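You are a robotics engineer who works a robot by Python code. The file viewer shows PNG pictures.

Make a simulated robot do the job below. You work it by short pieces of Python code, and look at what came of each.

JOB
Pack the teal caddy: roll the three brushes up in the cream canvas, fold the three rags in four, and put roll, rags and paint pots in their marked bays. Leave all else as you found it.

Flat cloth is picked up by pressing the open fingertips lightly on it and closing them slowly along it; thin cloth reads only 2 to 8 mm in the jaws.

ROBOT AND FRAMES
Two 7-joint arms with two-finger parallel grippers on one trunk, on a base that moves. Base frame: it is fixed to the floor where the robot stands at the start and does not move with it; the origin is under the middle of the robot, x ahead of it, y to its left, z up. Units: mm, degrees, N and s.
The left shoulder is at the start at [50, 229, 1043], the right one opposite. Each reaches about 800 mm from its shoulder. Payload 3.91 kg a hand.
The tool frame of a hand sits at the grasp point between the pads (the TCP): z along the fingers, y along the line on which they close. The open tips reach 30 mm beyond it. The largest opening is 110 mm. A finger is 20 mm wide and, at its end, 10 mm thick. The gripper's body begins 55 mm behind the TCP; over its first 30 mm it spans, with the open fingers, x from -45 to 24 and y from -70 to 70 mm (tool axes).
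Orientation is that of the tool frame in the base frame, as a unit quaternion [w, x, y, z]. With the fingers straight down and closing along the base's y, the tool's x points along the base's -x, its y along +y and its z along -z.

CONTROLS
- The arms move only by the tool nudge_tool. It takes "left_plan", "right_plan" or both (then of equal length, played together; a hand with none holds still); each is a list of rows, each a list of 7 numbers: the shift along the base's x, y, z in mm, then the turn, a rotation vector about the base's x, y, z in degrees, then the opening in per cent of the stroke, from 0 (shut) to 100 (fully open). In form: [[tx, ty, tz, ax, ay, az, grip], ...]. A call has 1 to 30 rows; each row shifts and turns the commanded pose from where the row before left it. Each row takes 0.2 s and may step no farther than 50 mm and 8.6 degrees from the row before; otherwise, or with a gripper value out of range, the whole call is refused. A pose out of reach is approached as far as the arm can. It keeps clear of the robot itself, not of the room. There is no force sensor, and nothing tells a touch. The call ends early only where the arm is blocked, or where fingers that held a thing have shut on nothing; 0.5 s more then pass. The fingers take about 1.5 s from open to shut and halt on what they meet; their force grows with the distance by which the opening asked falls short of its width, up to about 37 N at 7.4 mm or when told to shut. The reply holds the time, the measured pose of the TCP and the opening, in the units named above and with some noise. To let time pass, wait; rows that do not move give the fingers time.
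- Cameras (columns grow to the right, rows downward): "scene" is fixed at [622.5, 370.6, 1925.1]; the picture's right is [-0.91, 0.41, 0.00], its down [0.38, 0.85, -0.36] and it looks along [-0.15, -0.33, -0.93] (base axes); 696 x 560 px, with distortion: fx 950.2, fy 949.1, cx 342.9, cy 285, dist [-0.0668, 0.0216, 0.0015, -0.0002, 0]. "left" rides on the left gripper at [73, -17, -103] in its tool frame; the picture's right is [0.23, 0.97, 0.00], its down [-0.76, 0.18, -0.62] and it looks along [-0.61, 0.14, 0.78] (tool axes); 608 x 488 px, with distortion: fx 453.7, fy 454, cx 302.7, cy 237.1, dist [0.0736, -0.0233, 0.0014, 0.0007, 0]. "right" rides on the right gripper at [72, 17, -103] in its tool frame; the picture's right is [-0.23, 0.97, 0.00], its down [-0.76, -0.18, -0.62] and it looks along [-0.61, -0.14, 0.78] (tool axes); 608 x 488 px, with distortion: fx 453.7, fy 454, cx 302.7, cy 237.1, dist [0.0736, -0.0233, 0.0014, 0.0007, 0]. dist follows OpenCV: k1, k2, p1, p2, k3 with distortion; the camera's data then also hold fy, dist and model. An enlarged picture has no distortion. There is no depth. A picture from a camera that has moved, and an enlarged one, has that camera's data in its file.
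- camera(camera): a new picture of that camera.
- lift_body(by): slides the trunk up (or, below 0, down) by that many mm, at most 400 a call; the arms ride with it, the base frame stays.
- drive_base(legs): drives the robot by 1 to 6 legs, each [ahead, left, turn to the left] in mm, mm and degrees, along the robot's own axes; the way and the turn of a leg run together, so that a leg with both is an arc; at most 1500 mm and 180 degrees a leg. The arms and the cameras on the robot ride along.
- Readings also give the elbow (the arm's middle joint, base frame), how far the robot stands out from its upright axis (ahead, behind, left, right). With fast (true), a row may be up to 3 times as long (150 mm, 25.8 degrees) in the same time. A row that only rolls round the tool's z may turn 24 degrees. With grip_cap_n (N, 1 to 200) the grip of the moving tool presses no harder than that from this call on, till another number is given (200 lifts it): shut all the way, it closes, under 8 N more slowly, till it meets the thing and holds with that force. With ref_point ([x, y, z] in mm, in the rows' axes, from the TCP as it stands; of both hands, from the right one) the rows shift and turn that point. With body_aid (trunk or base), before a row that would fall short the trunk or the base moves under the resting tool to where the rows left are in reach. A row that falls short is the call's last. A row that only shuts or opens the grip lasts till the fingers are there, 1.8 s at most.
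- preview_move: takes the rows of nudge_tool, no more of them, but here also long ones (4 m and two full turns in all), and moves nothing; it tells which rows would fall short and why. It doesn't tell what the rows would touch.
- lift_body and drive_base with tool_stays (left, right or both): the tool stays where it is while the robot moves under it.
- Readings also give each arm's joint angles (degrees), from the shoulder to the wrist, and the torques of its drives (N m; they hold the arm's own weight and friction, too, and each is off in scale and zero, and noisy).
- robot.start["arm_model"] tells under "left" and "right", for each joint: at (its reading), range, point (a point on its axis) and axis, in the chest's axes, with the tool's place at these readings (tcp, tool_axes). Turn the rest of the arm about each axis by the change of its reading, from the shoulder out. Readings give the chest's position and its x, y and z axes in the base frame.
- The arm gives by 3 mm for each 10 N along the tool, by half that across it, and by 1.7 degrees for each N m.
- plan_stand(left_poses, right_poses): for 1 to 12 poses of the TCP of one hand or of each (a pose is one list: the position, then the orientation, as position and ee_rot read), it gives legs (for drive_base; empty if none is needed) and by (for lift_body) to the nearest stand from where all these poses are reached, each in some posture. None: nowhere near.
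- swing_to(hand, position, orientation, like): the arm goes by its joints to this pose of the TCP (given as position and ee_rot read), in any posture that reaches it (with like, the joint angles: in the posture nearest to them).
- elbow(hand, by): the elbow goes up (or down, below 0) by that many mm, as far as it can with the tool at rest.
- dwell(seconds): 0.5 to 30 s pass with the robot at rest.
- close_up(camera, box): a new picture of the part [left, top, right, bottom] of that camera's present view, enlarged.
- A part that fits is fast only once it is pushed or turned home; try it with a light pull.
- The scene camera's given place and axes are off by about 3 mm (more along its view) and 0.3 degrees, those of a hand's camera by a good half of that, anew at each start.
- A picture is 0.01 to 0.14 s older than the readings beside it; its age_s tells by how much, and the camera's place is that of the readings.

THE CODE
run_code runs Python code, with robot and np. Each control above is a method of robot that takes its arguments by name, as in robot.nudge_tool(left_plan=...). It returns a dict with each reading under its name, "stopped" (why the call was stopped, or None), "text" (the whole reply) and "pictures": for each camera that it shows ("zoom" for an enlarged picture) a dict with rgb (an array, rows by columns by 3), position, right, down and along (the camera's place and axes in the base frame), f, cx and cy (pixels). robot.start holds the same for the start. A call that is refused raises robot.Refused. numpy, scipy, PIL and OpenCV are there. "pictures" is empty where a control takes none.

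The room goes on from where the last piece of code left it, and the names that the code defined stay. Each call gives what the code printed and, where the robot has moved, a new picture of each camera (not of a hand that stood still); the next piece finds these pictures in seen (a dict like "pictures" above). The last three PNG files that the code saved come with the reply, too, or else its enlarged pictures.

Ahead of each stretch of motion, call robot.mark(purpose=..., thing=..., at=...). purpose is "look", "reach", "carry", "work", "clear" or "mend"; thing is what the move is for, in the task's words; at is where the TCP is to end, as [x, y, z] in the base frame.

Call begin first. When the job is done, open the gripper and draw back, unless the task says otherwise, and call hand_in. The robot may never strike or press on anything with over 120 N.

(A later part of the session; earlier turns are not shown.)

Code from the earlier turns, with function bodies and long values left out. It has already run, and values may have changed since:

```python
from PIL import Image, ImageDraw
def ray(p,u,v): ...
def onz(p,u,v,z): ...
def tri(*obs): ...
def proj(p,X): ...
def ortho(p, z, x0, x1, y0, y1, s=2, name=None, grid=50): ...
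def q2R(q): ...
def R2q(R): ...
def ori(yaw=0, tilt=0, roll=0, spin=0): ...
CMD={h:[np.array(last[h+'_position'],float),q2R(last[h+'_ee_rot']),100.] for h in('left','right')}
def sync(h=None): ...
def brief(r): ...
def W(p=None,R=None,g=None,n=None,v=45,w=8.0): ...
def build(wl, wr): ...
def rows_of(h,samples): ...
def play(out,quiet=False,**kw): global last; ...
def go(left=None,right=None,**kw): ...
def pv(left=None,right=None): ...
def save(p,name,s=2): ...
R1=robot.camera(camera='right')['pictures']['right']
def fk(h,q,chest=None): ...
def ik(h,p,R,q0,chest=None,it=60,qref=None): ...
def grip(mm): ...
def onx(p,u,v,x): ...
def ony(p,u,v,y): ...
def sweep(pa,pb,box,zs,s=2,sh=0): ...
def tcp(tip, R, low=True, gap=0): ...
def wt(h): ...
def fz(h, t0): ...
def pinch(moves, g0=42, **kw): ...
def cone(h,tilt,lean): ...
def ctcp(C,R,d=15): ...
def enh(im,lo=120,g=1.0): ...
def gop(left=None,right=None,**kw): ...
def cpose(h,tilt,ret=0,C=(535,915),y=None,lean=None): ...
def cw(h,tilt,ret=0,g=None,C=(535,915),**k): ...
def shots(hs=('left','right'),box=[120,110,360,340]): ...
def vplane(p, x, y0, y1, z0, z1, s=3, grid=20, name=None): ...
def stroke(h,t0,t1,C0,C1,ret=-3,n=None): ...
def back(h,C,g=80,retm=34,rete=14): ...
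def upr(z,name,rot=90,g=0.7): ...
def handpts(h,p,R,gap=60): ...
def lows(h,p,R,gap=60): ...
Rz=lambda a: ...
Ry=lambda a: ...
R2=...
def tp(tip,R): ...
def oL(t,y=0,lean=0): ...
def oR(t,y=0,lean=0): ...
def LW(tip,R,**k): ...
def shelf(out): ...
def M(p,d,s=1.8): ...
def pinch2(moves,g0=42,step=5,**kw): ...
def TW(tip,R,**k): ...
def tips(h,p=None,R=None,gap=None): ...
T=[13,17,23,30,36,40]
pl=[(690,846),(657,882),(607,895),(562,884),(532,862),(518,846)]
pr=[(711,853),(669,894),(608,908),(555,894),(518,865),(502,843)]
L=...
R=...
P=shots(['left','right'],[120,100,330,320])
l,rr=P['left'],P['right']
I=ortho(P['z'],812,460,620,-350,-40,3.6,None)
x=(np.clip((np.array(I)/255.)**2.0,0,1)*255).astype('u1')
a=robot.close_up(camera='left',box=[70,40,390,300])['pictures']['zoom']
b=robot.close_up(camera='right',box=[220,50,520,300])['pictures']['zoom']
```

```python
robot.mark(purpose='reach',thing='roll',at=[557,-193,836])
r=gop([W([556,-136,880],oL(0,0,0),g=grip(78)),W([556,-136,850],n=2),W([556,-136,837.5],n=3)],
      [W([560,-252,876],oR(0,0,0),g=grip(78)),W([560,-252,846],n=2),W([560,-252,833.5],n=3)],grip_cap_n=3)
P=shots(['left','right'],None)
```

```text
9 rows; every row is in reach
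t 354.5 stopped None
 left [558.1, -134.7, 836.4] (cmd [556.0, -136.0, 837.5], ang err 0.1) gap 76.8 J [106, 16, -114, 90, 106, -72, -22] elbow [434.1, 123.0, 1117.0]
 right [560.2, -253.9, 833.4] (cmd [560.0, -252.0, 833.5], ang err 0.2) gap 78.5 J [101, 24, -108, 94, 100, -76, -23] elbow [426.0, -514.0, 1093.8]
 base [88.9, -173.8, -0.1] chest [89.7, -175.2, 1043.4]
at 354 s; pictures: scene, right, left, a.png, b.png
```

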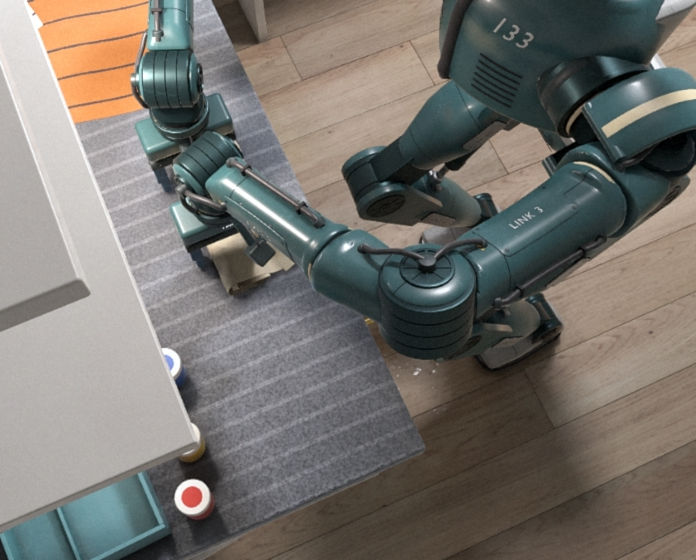

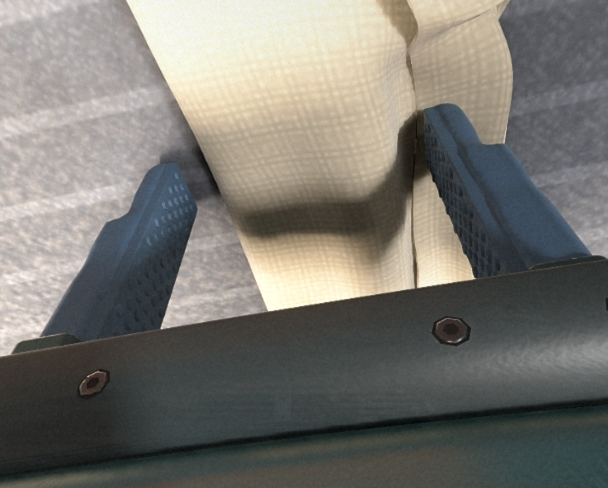

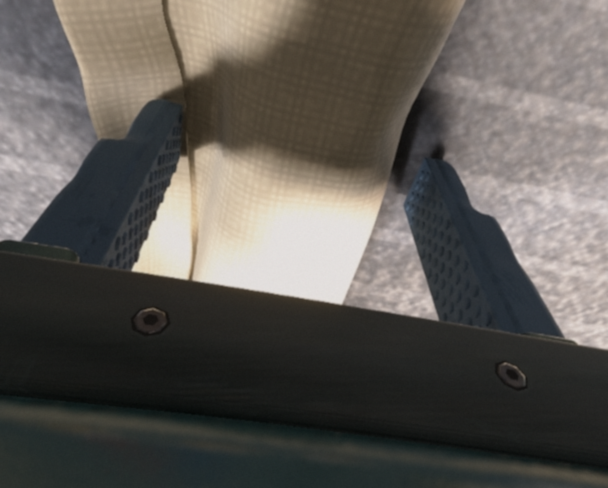

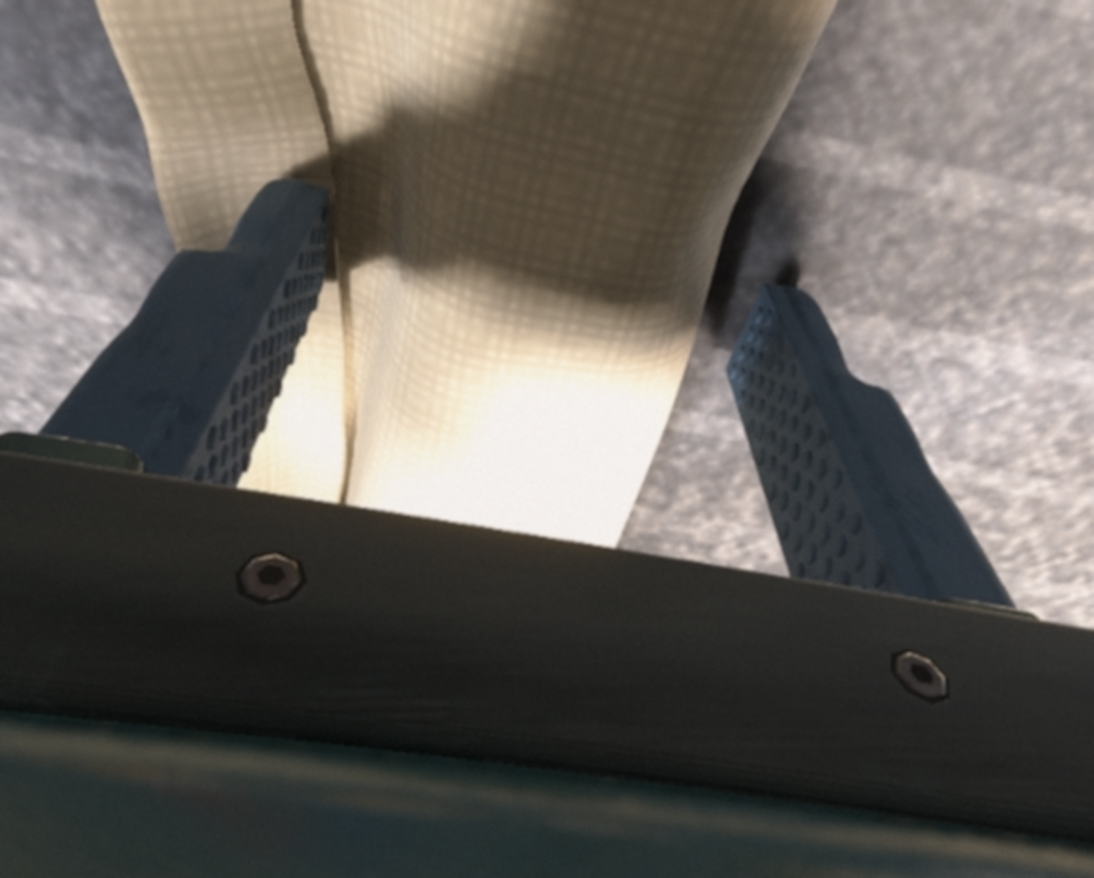

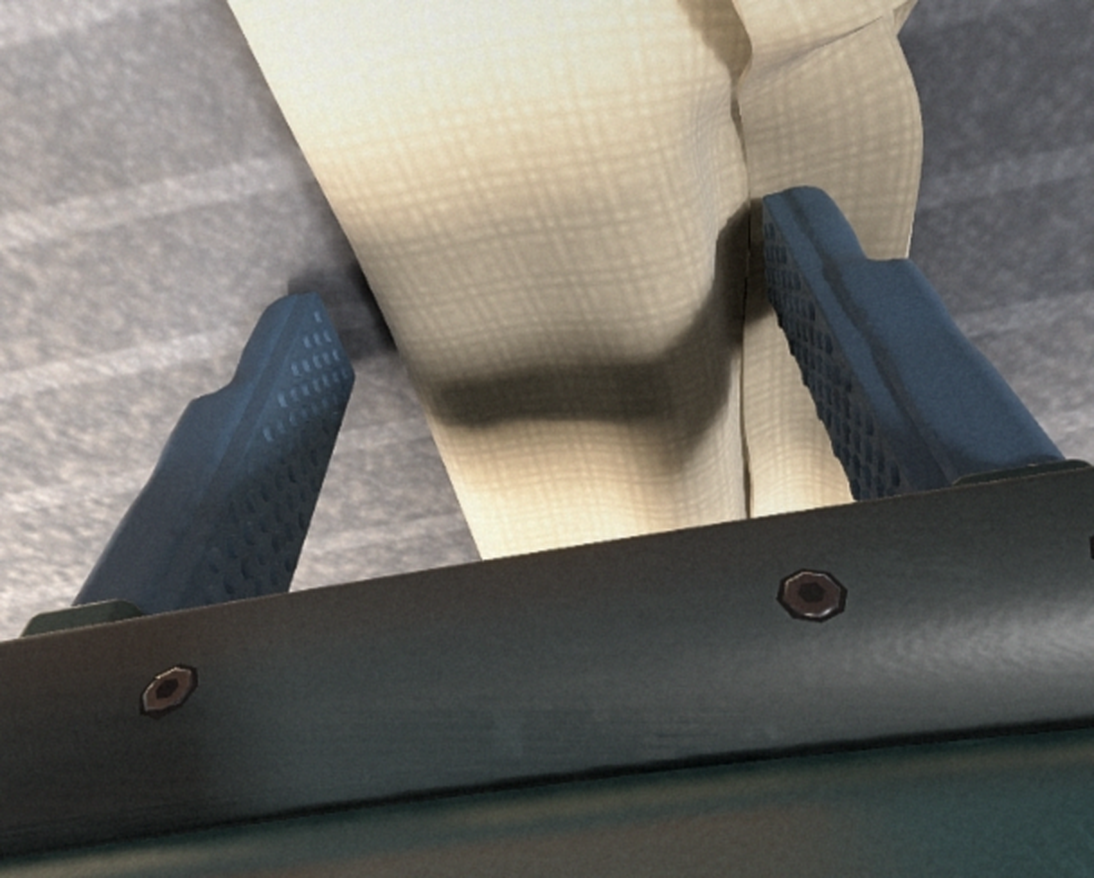

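```python
r=go([W([557,-136,838.3],g=grip(70),n=1),W(g=0)],[W([561,-252,834],g=grip(72),n=1),W(g=0)],grip_cap_n=3)
P=shots(['left','right'],[120,100,330,320])
```

```text
t 357.1 stopped None
 left [558.6, -134.3, 838.1] (cmd [557.0, -136.0, 838.3], ang err 0.1) gap 41.1 J [106, 16, -114, 90, 106, -72, -22] elbow [433.9, 124.0, 1117.1]
 right [561.2, -253.4, 834.3] (cmd [561.0, -252.0, 834.0], ang err 0.2) gap 49.6 J [101, 24, -108, 93, 100, -76, -24] elbow [426.1, -513.1, 1094.2]
 base [88.9, -173.8, -0.1] chest [89.5, -175.3, 1043.4]
at 357 s; pictures: scene, right, left, a.png, b.png, c.png
```

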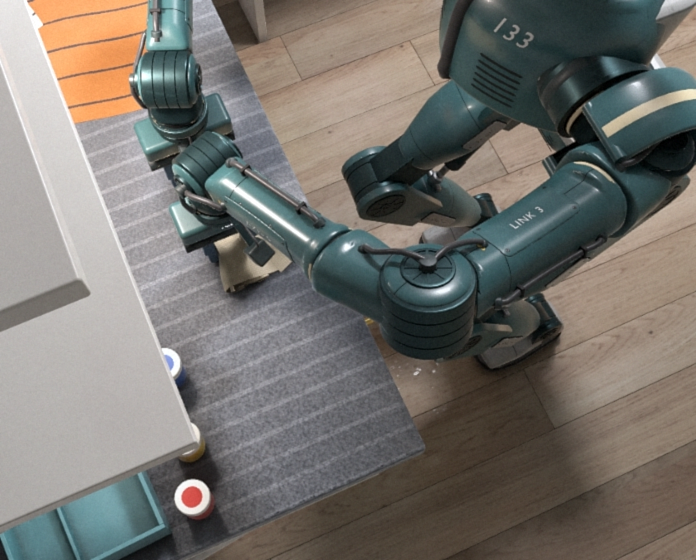

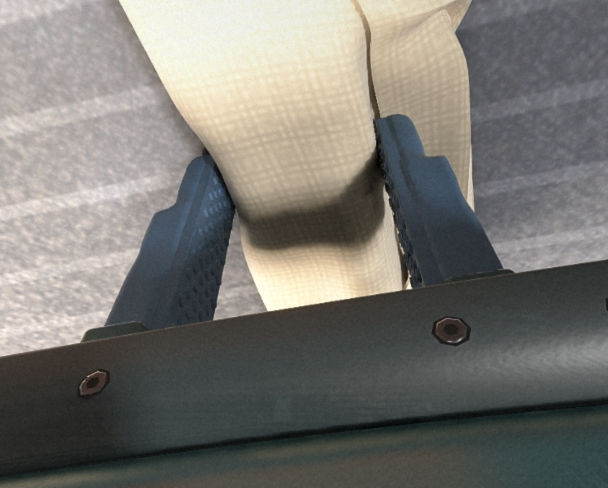

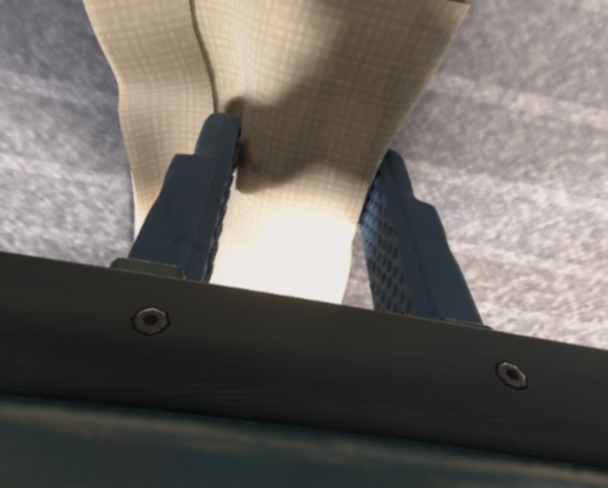

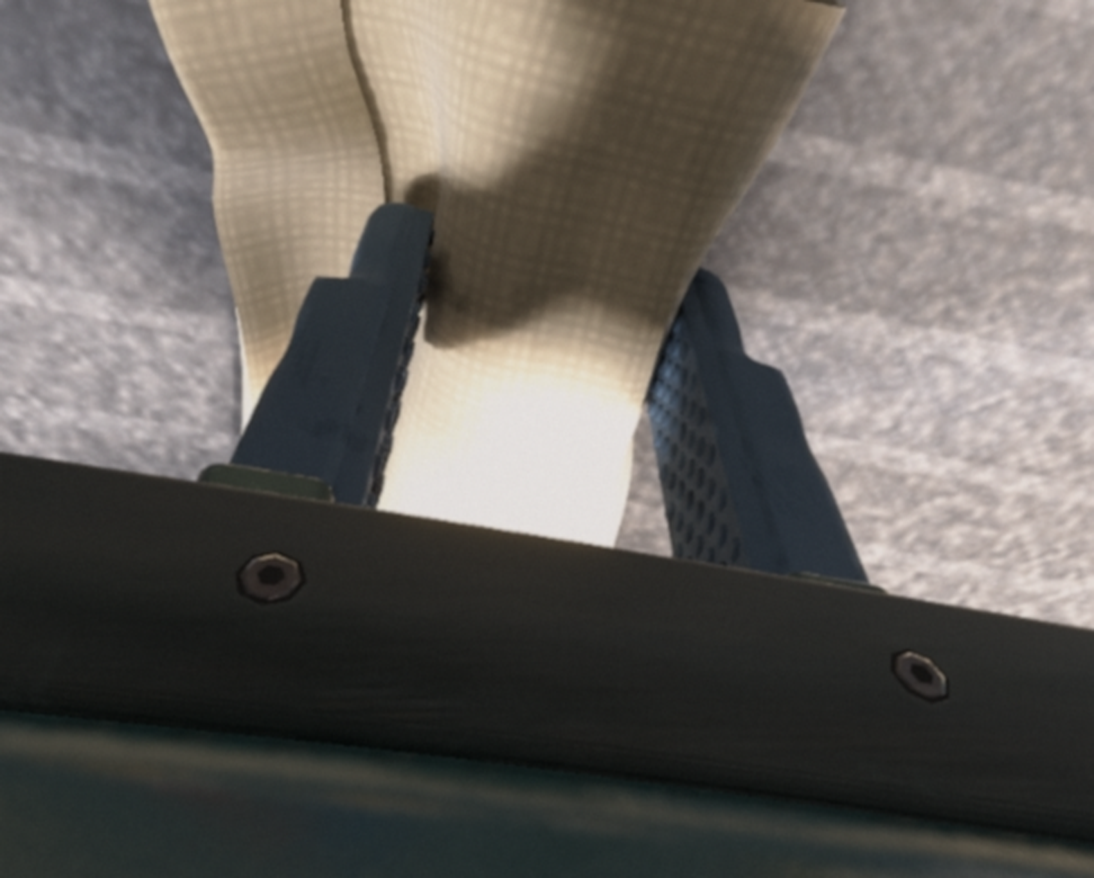

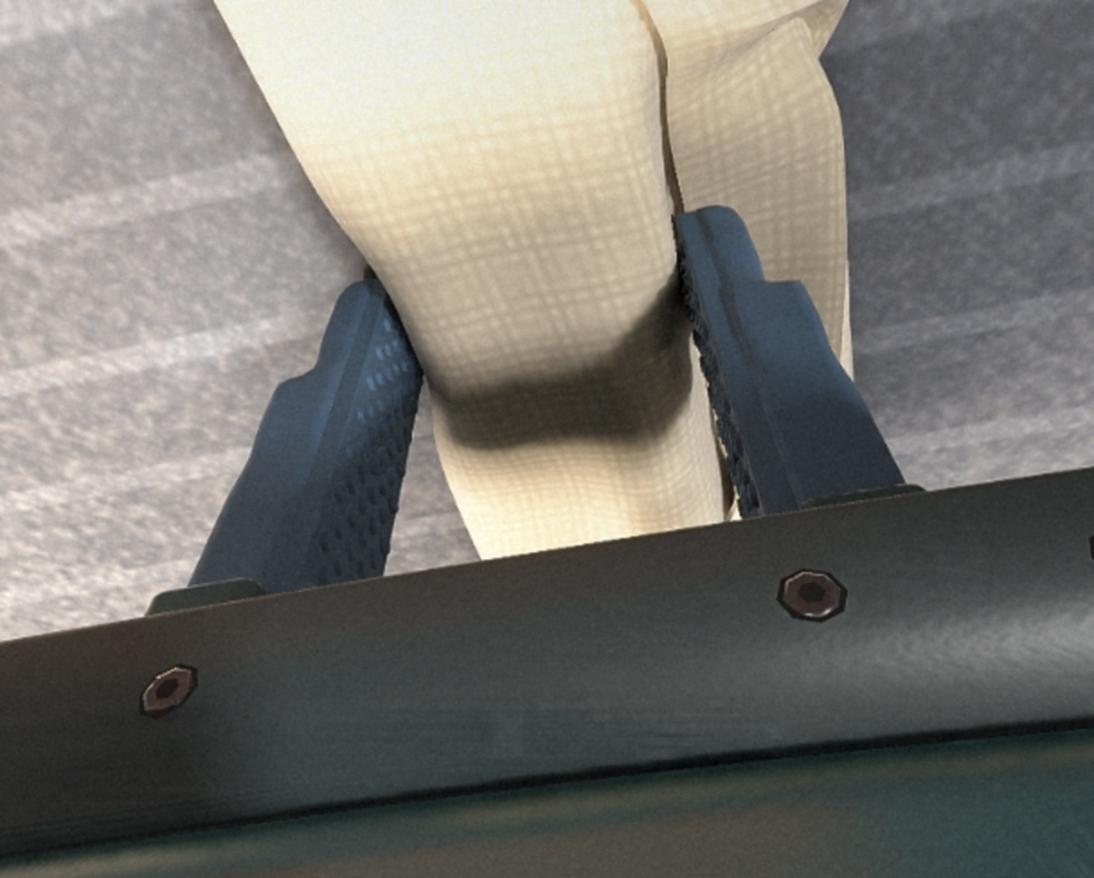

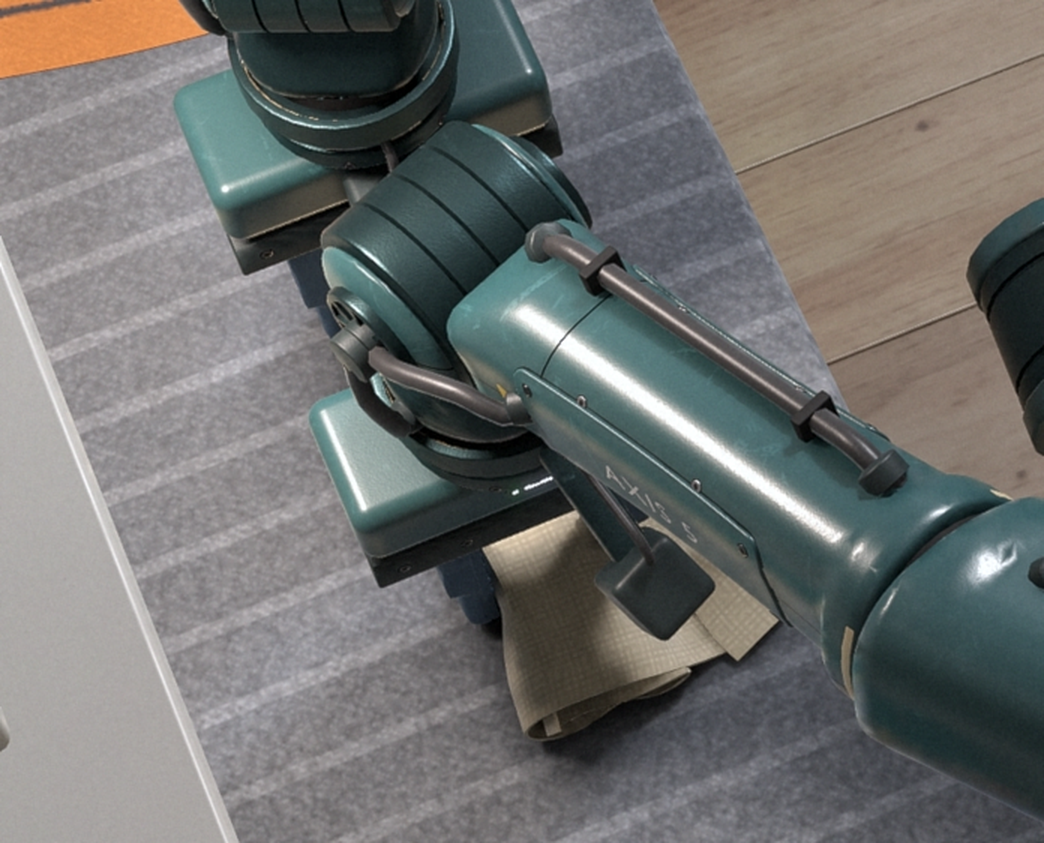

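```python
robot.mark(purpose='work',thing='roll',at=[600,-194,905])
r=gop([W([558,-136,852],v=7),TW([600,-136,880],oL(10,0,0),v=16)],[W([562,-252,847.7],v=7),TW([604,-252,875.7],oR(10,0,0),v=16)])
P=shots(['left','right'],[100,90,330,320])
```

```text
7 rows; every row is in reach
STOPPED t: 358.9
left_position: [574.7, -134.1, 874.4]
left_ee_rot: [0.024, 0.707, 0.707, 0.025]
left_finger_gap: 24.5
left_joint angles: [109.9, 16.6, -112.6, 89.2, 106.3, -73.1, -22.8]
left_joint torques: [16.05, 1.23, 4.83, -2.66, -0.07, 0.19, -0.02]
left_elbow: [427.1, 123.9, 1138.0]
right_position: [577.0, -253.7, 870.1]
right_ee_rot: [-0.026, 0.709, -0.705, 0.026]
right_finger_gap: 27.2
right_joint angles: [105.3, 24.0, -107.2, 92.8, 99.8, -77.1, -24.3]
right_joint torques: [11.35, -0.72, 6.93, -1.76, -0.08, 0.01, 0.0]
right_elbow: [420.9, -513.9, 1113.0]
left joints allow a turn about the tool's z of: [150.0, -210.0]
right joints allow a turn about the tool's z of: [200.0, -140.0]
trunk travel left (down, up): [-262.0, 241.0]
robot x, y, heading: [88.9, -173.9, -0.1]
stands out: [540.0, 300.0, 370.0, 400.0]
chest position: [89.9, -175.3, 1041.8]
chest axes: [[1.0, -0.0015, 0.0], [0.0015, 1.0, 0.0001], [0.0, -0.0001, 1.0]]
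stopped in row 5 (right hand): the held thing left the tool; the commanded pose is now the measured one
at 360 s; pictures: scene, right, left, a.png, b.png, c.png
```

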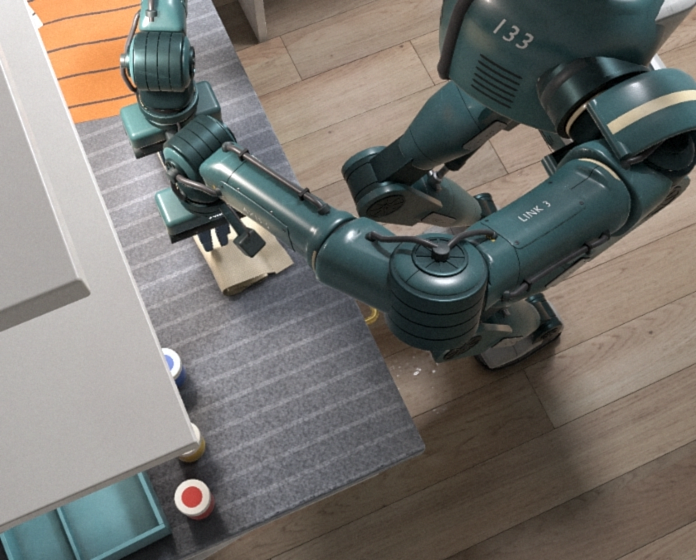

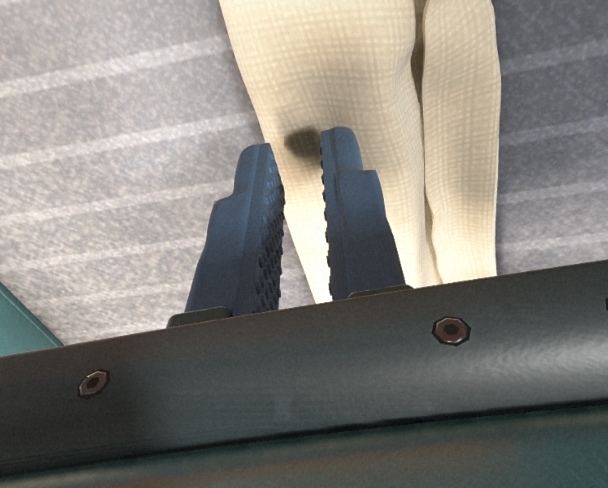

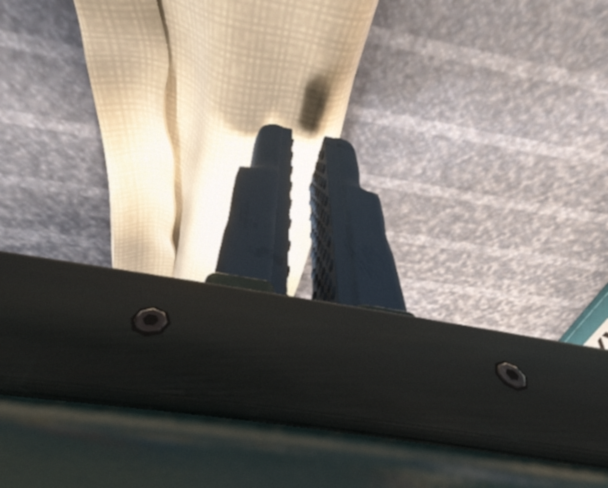

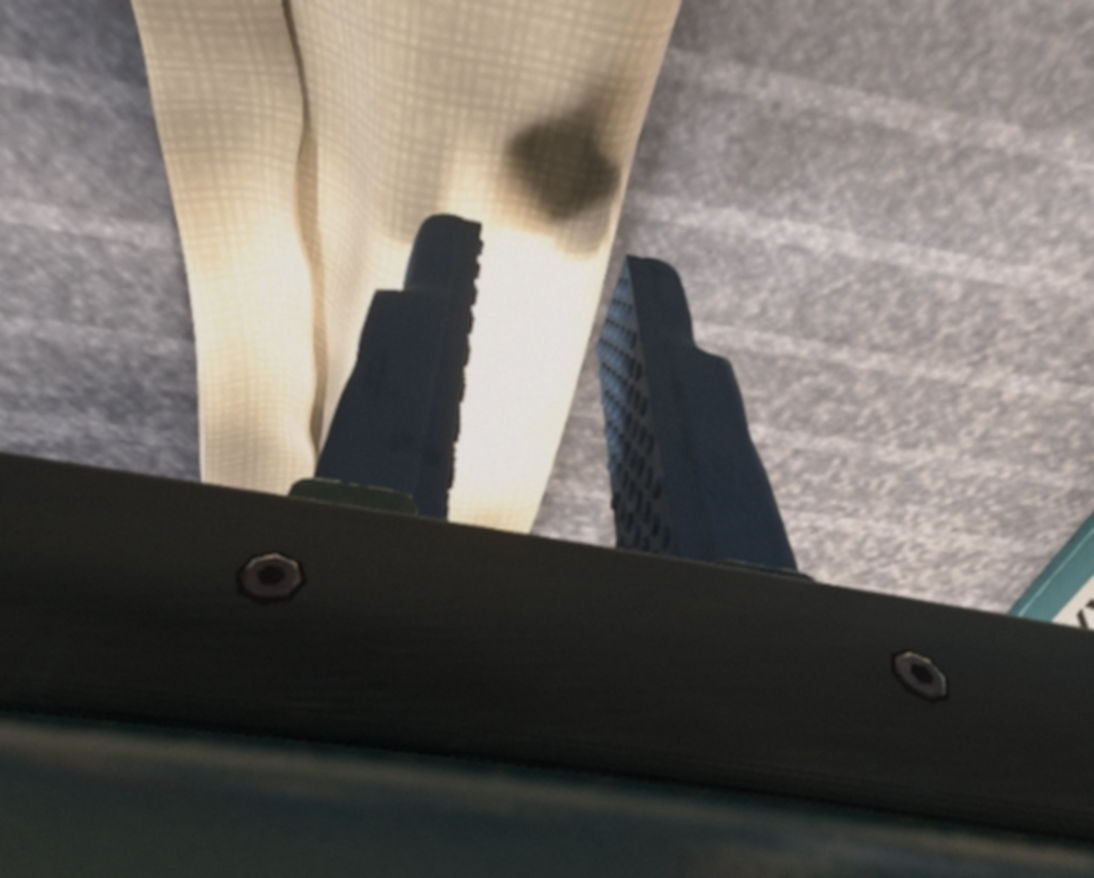

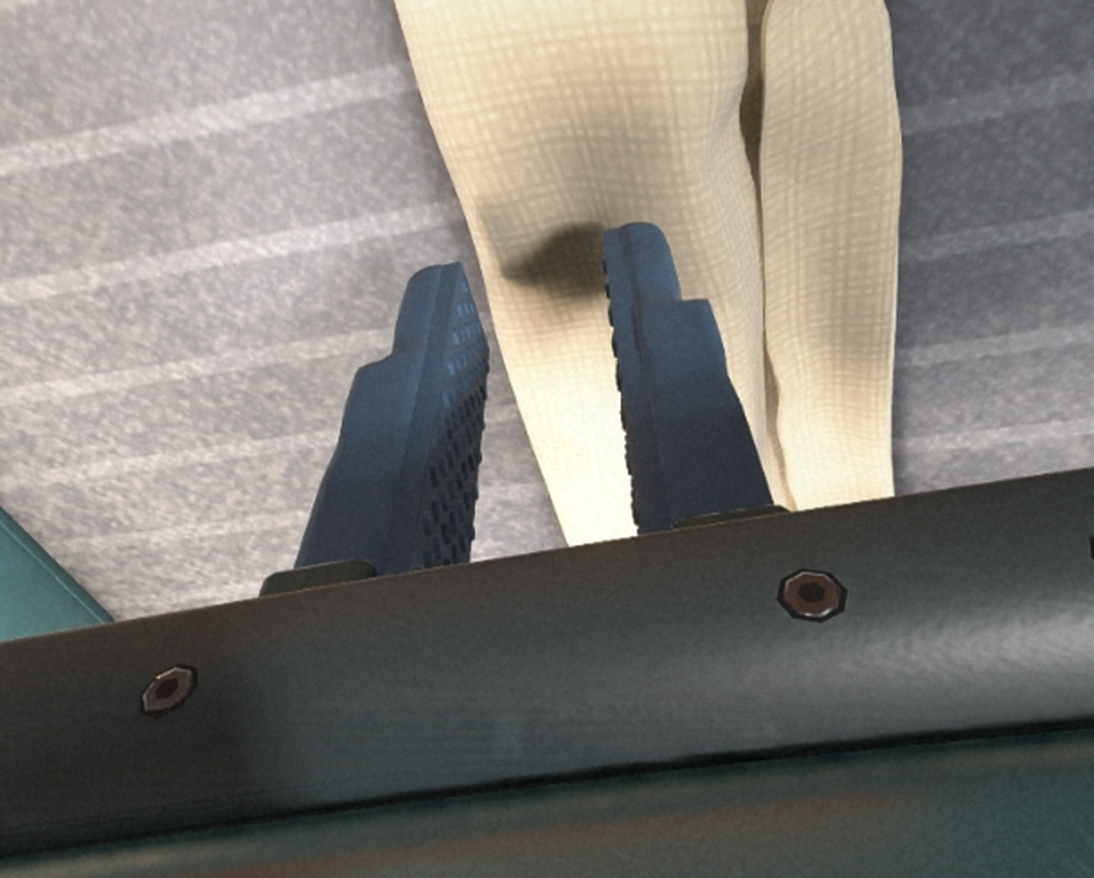

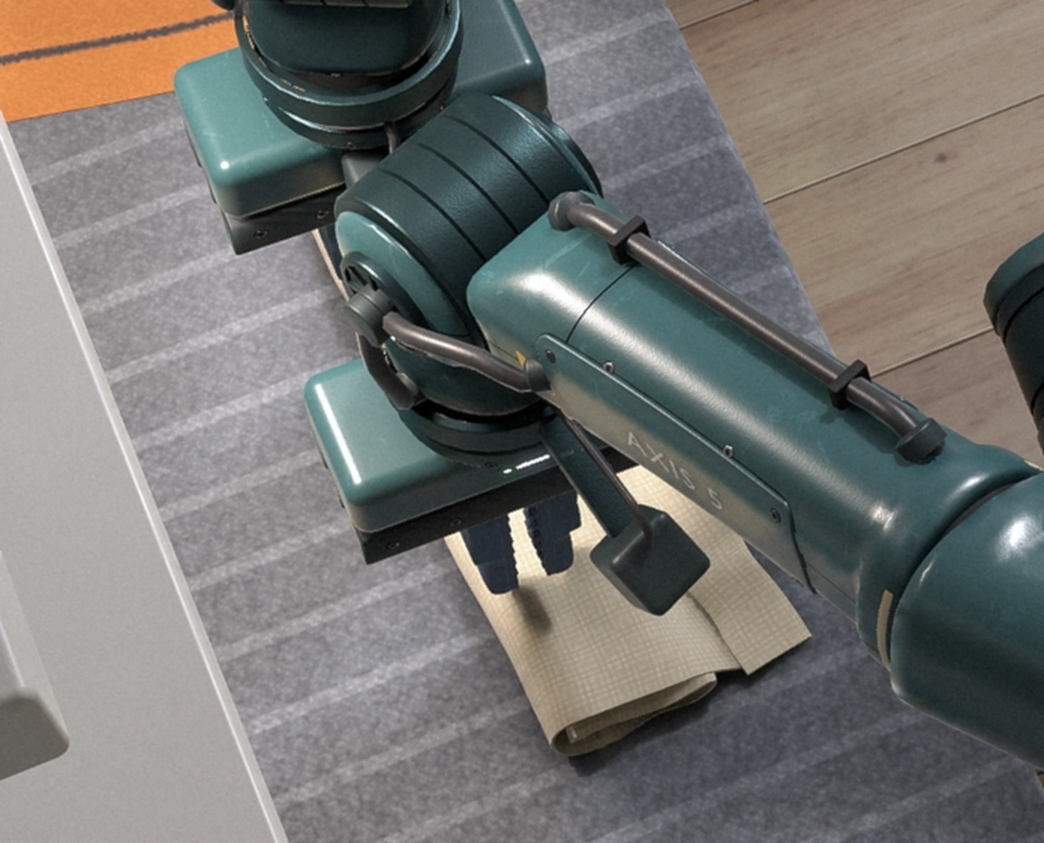

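```python
CMD['left'][2]=grip(25);CMD['right'][2]=grip(27)
robot.mark(purpose='mend',thing='roll',at=[558,-202,862])
r=gop([W([557,-84,866],oL(0,0,0),g=grip(78),n=5)],[W([561,-321,866],oR(0,0,0),g=grip(82),n=5)],grip_cap_n=10)
P=shots(['left','right'],[100,90,330,320])
```

```text
5 rows; every row is in reach
t 361.5 stopped None
 left [557.3, -84.6, 866.0] (cmd [557.0, -84.0, 866.0], ang err 0.3) gap 78.2 J [109, 25, -113, 95, 107, -74, -26] elbow [414.0, 170.0, 1130.0]
 right [560.9, -321.1, 866.0] (cmd [561.0, -321.0, 866.0], ang err 0.2) gap 81.3 J [106, 35, -109, 98, 102, -79, -30] elbow [395.9, -567.0, 1107.9]
 base [88.9, -173.8, -0.1] chest [90.0, -175.3, 1041.7]
at 362 s; pictures: scene, right, left, a.png, b.png, c.png
```

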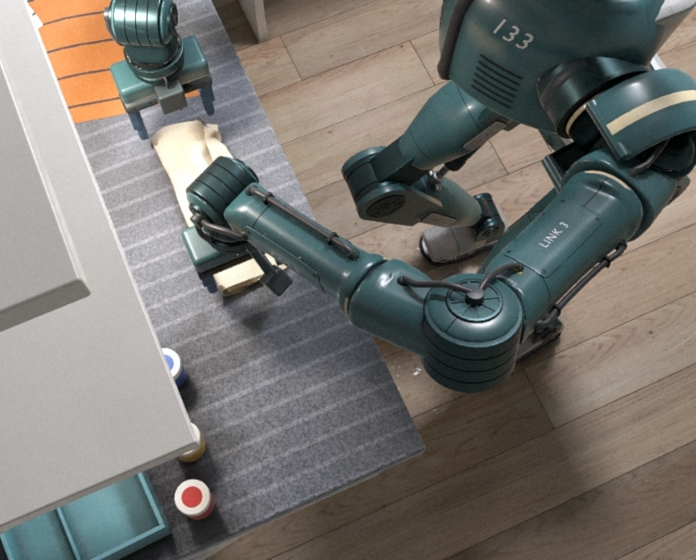

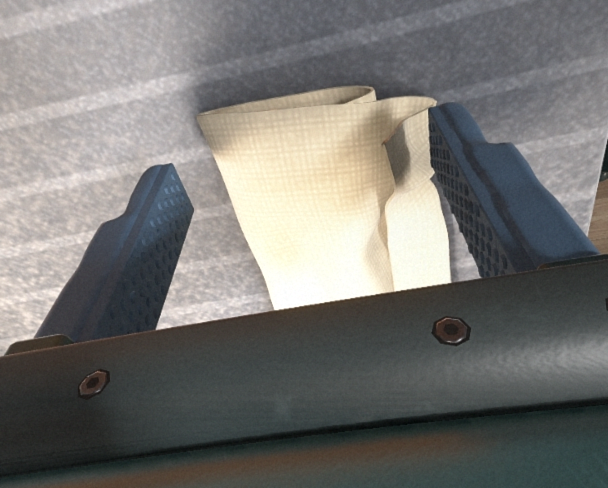

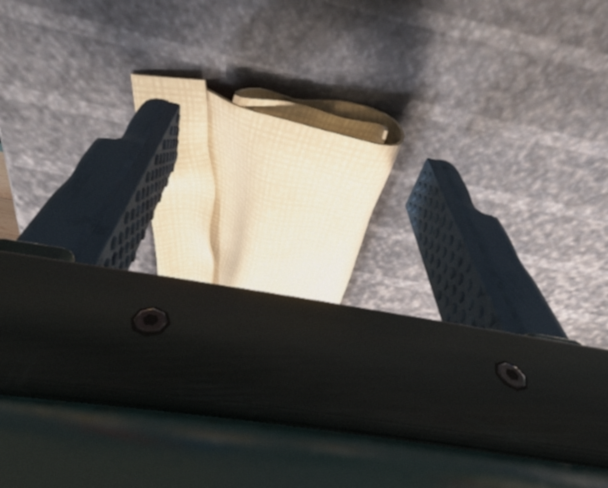

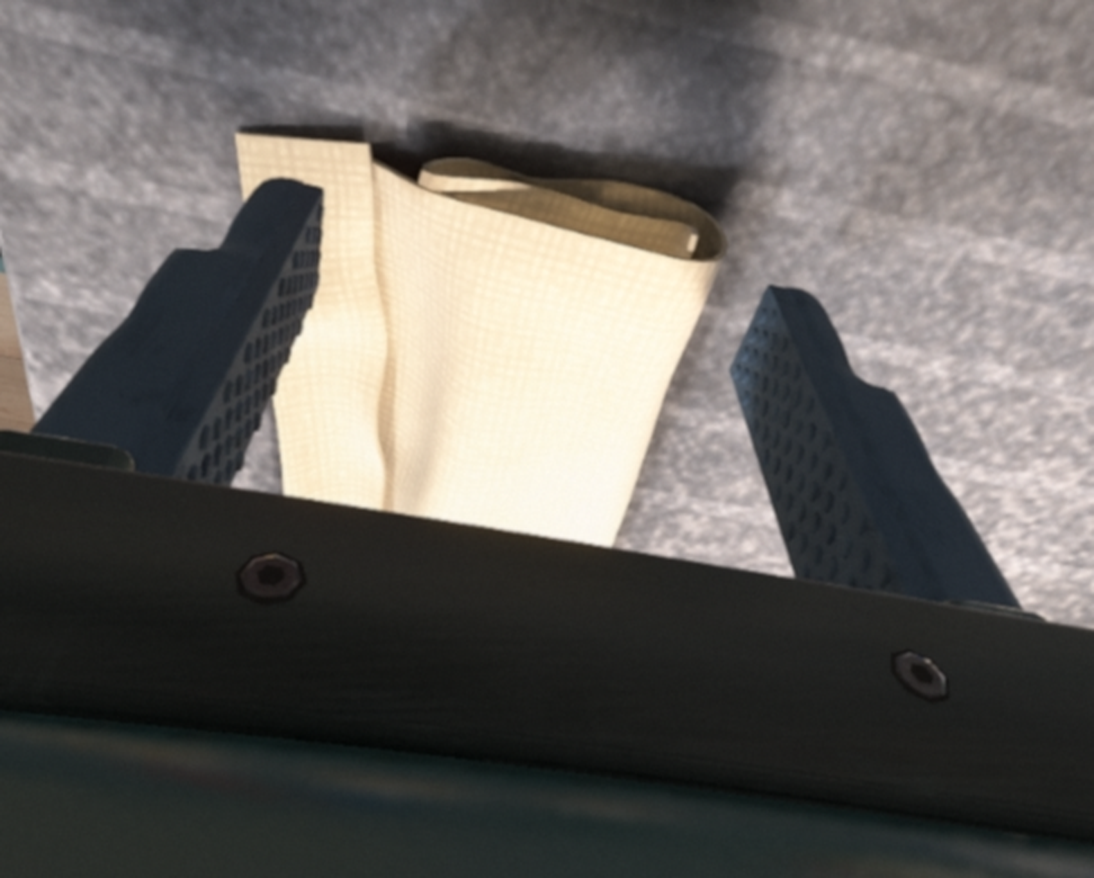

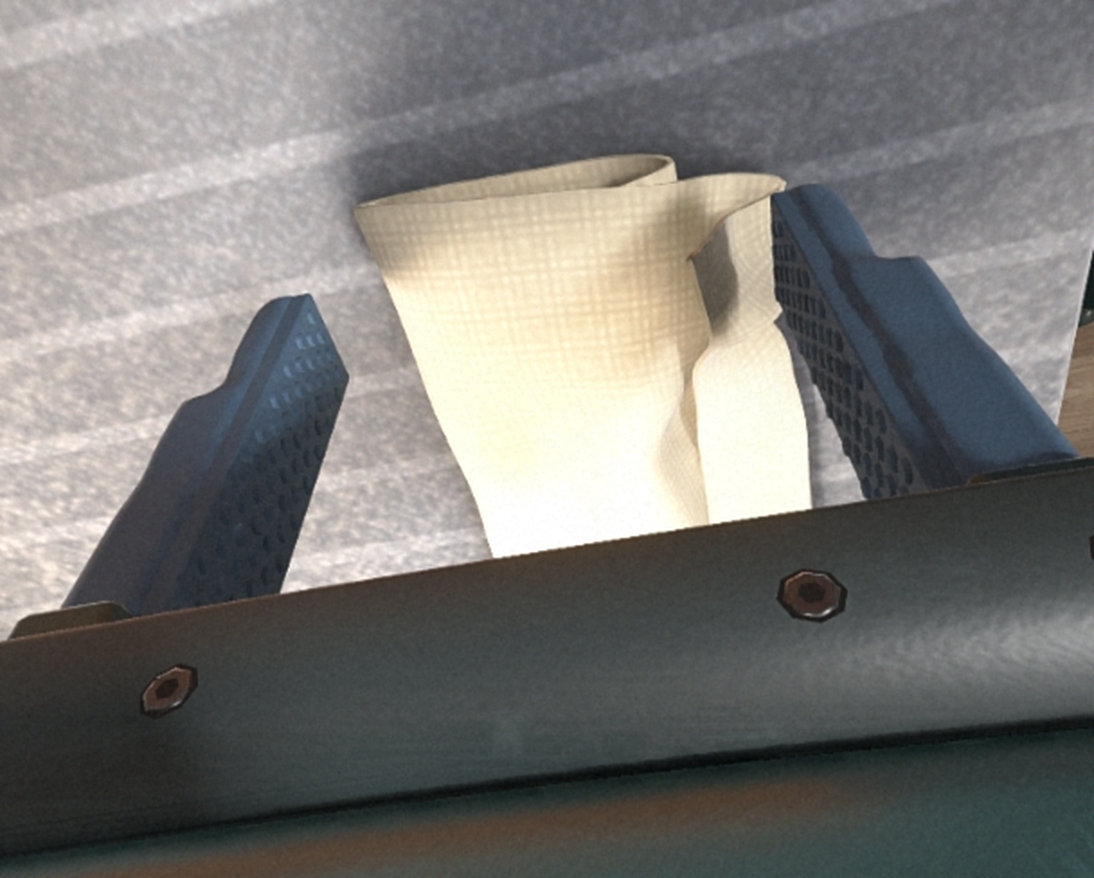

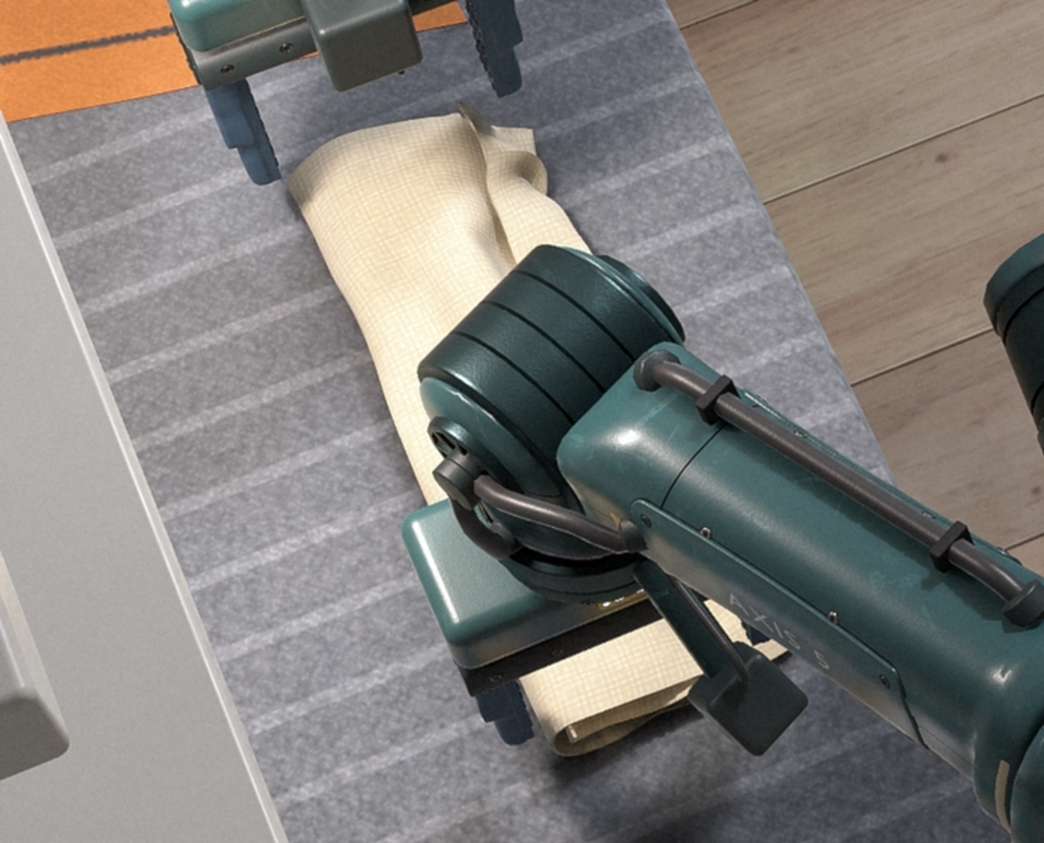

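```python
import inspect
print(CMD)
P=shots(['left','right'],[250,60,620,330])
```

```text
{'left': [array([557., -84., 866.]), Rotation.from_matrix(array([[-1.11022302e-16,  1.00000000e+00, -8.83000688e-18],
                            [ 1.00000000e+00,  1.11022302e-16, -9.83070989e-19],
                            [-9.83070989e-19, -8.83000688e-18, -1.00000000e+00]])), 70.78039927404718], 'right': [array([ 561., -321.,  866.]), Rotation.from_matrix(array([[-1.06710642e-34, -1.00000000e+00, -1.65212366e-17],
                            [-1.00000000e+00, -1.06710642e-34,  1.29179970e-17],
                            [-1.29179970e-17,  1.65212366e-17, -1.00000000e+00]])), 74.41016333938293]}
at 362 s; pictures: a.png, b.png, c.png
```

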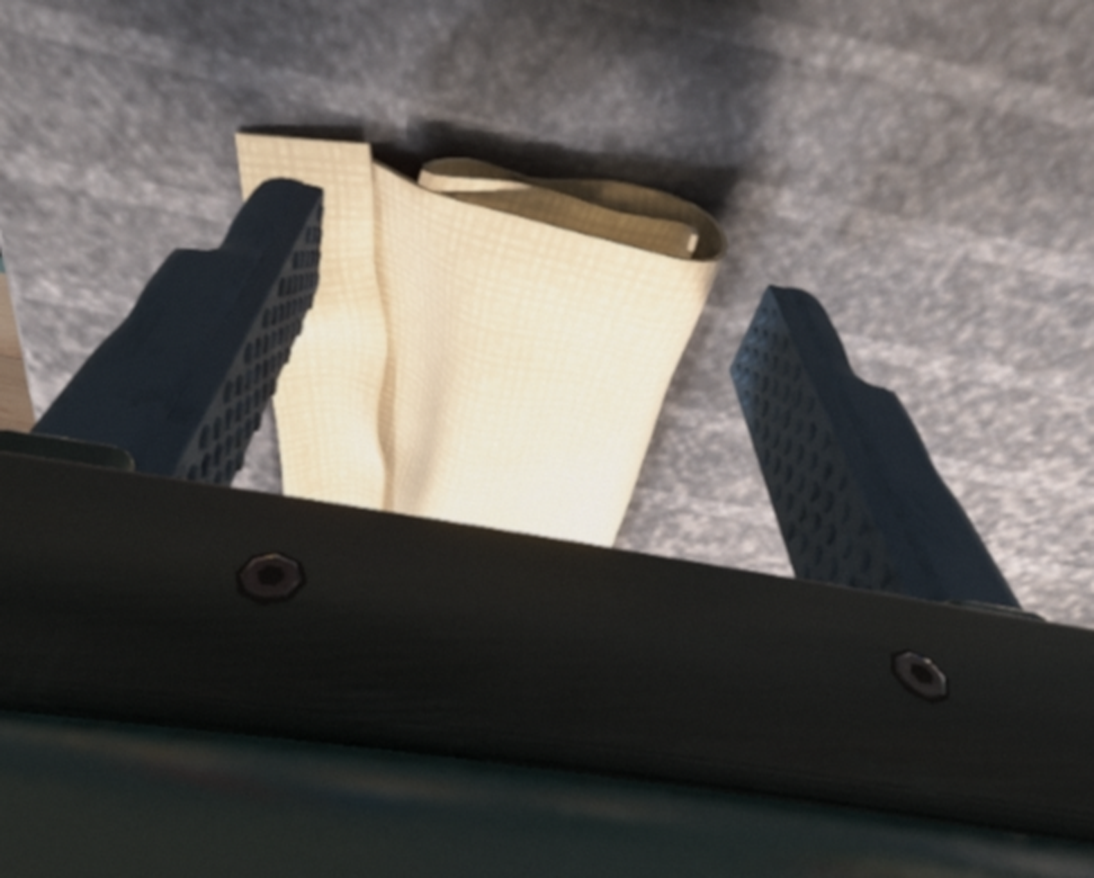

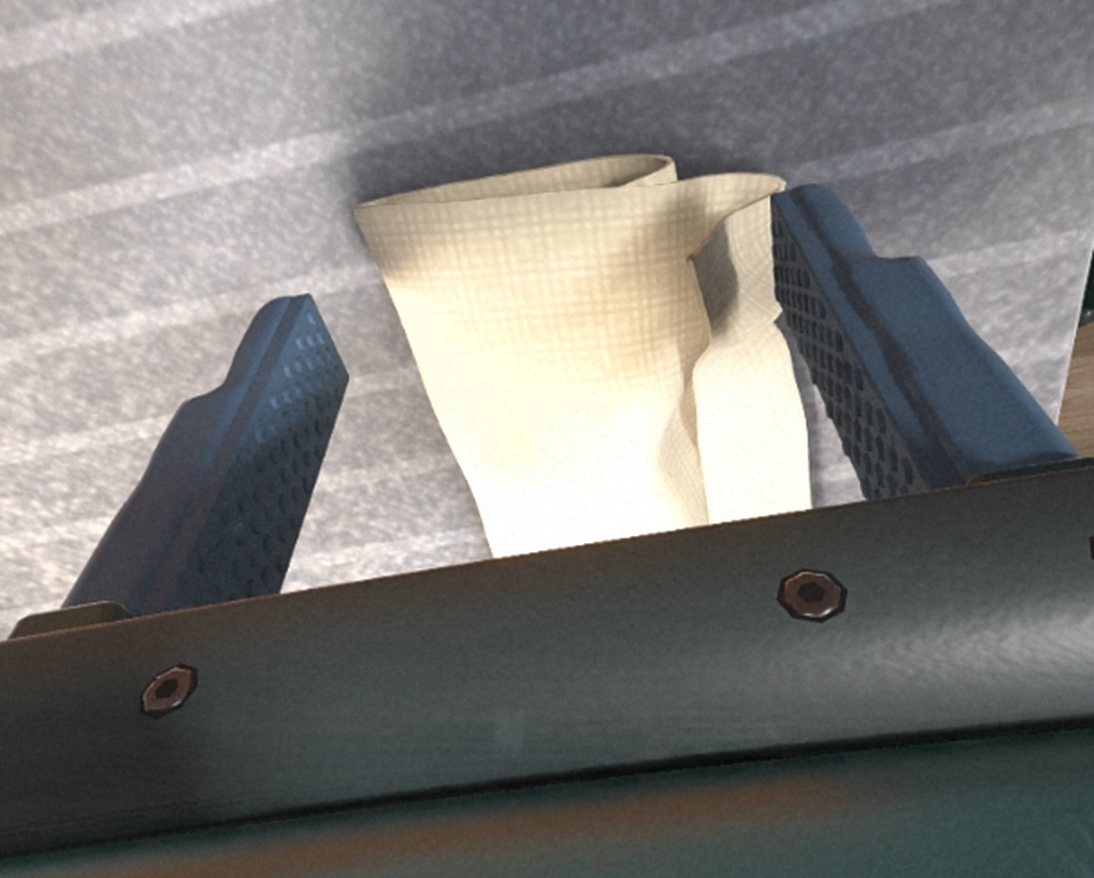

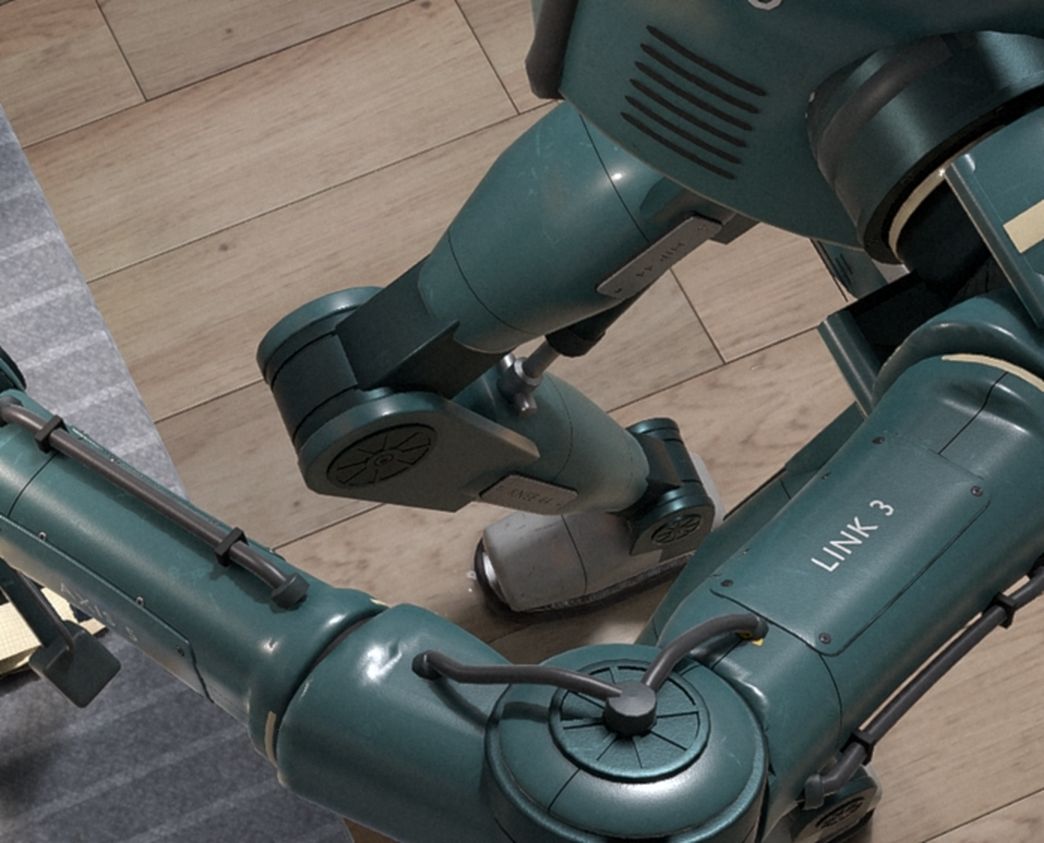

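```python
s=robot.camera(camera='scene')['pictures']['scene'];save(s,'a.png',1.6)
save(R1,'b.png',1.6);save(R2,'c.png',1.6)
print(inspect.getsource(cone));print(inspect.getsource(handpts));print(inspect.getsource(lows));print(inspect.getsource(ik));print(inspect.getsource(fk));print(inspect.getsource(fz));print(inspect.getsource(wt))
```

```text
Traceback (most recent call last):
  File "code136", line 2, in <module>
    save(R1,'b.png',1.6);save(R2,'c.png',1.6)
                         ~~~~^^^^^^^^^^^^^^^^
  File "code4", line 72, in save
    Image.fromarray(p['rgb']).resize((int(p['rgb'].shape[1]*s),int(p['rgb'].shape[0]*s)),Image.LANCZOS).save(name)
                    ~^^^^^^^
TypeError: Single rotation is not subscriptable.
at 362 s; pictures: a.png, b.png
```

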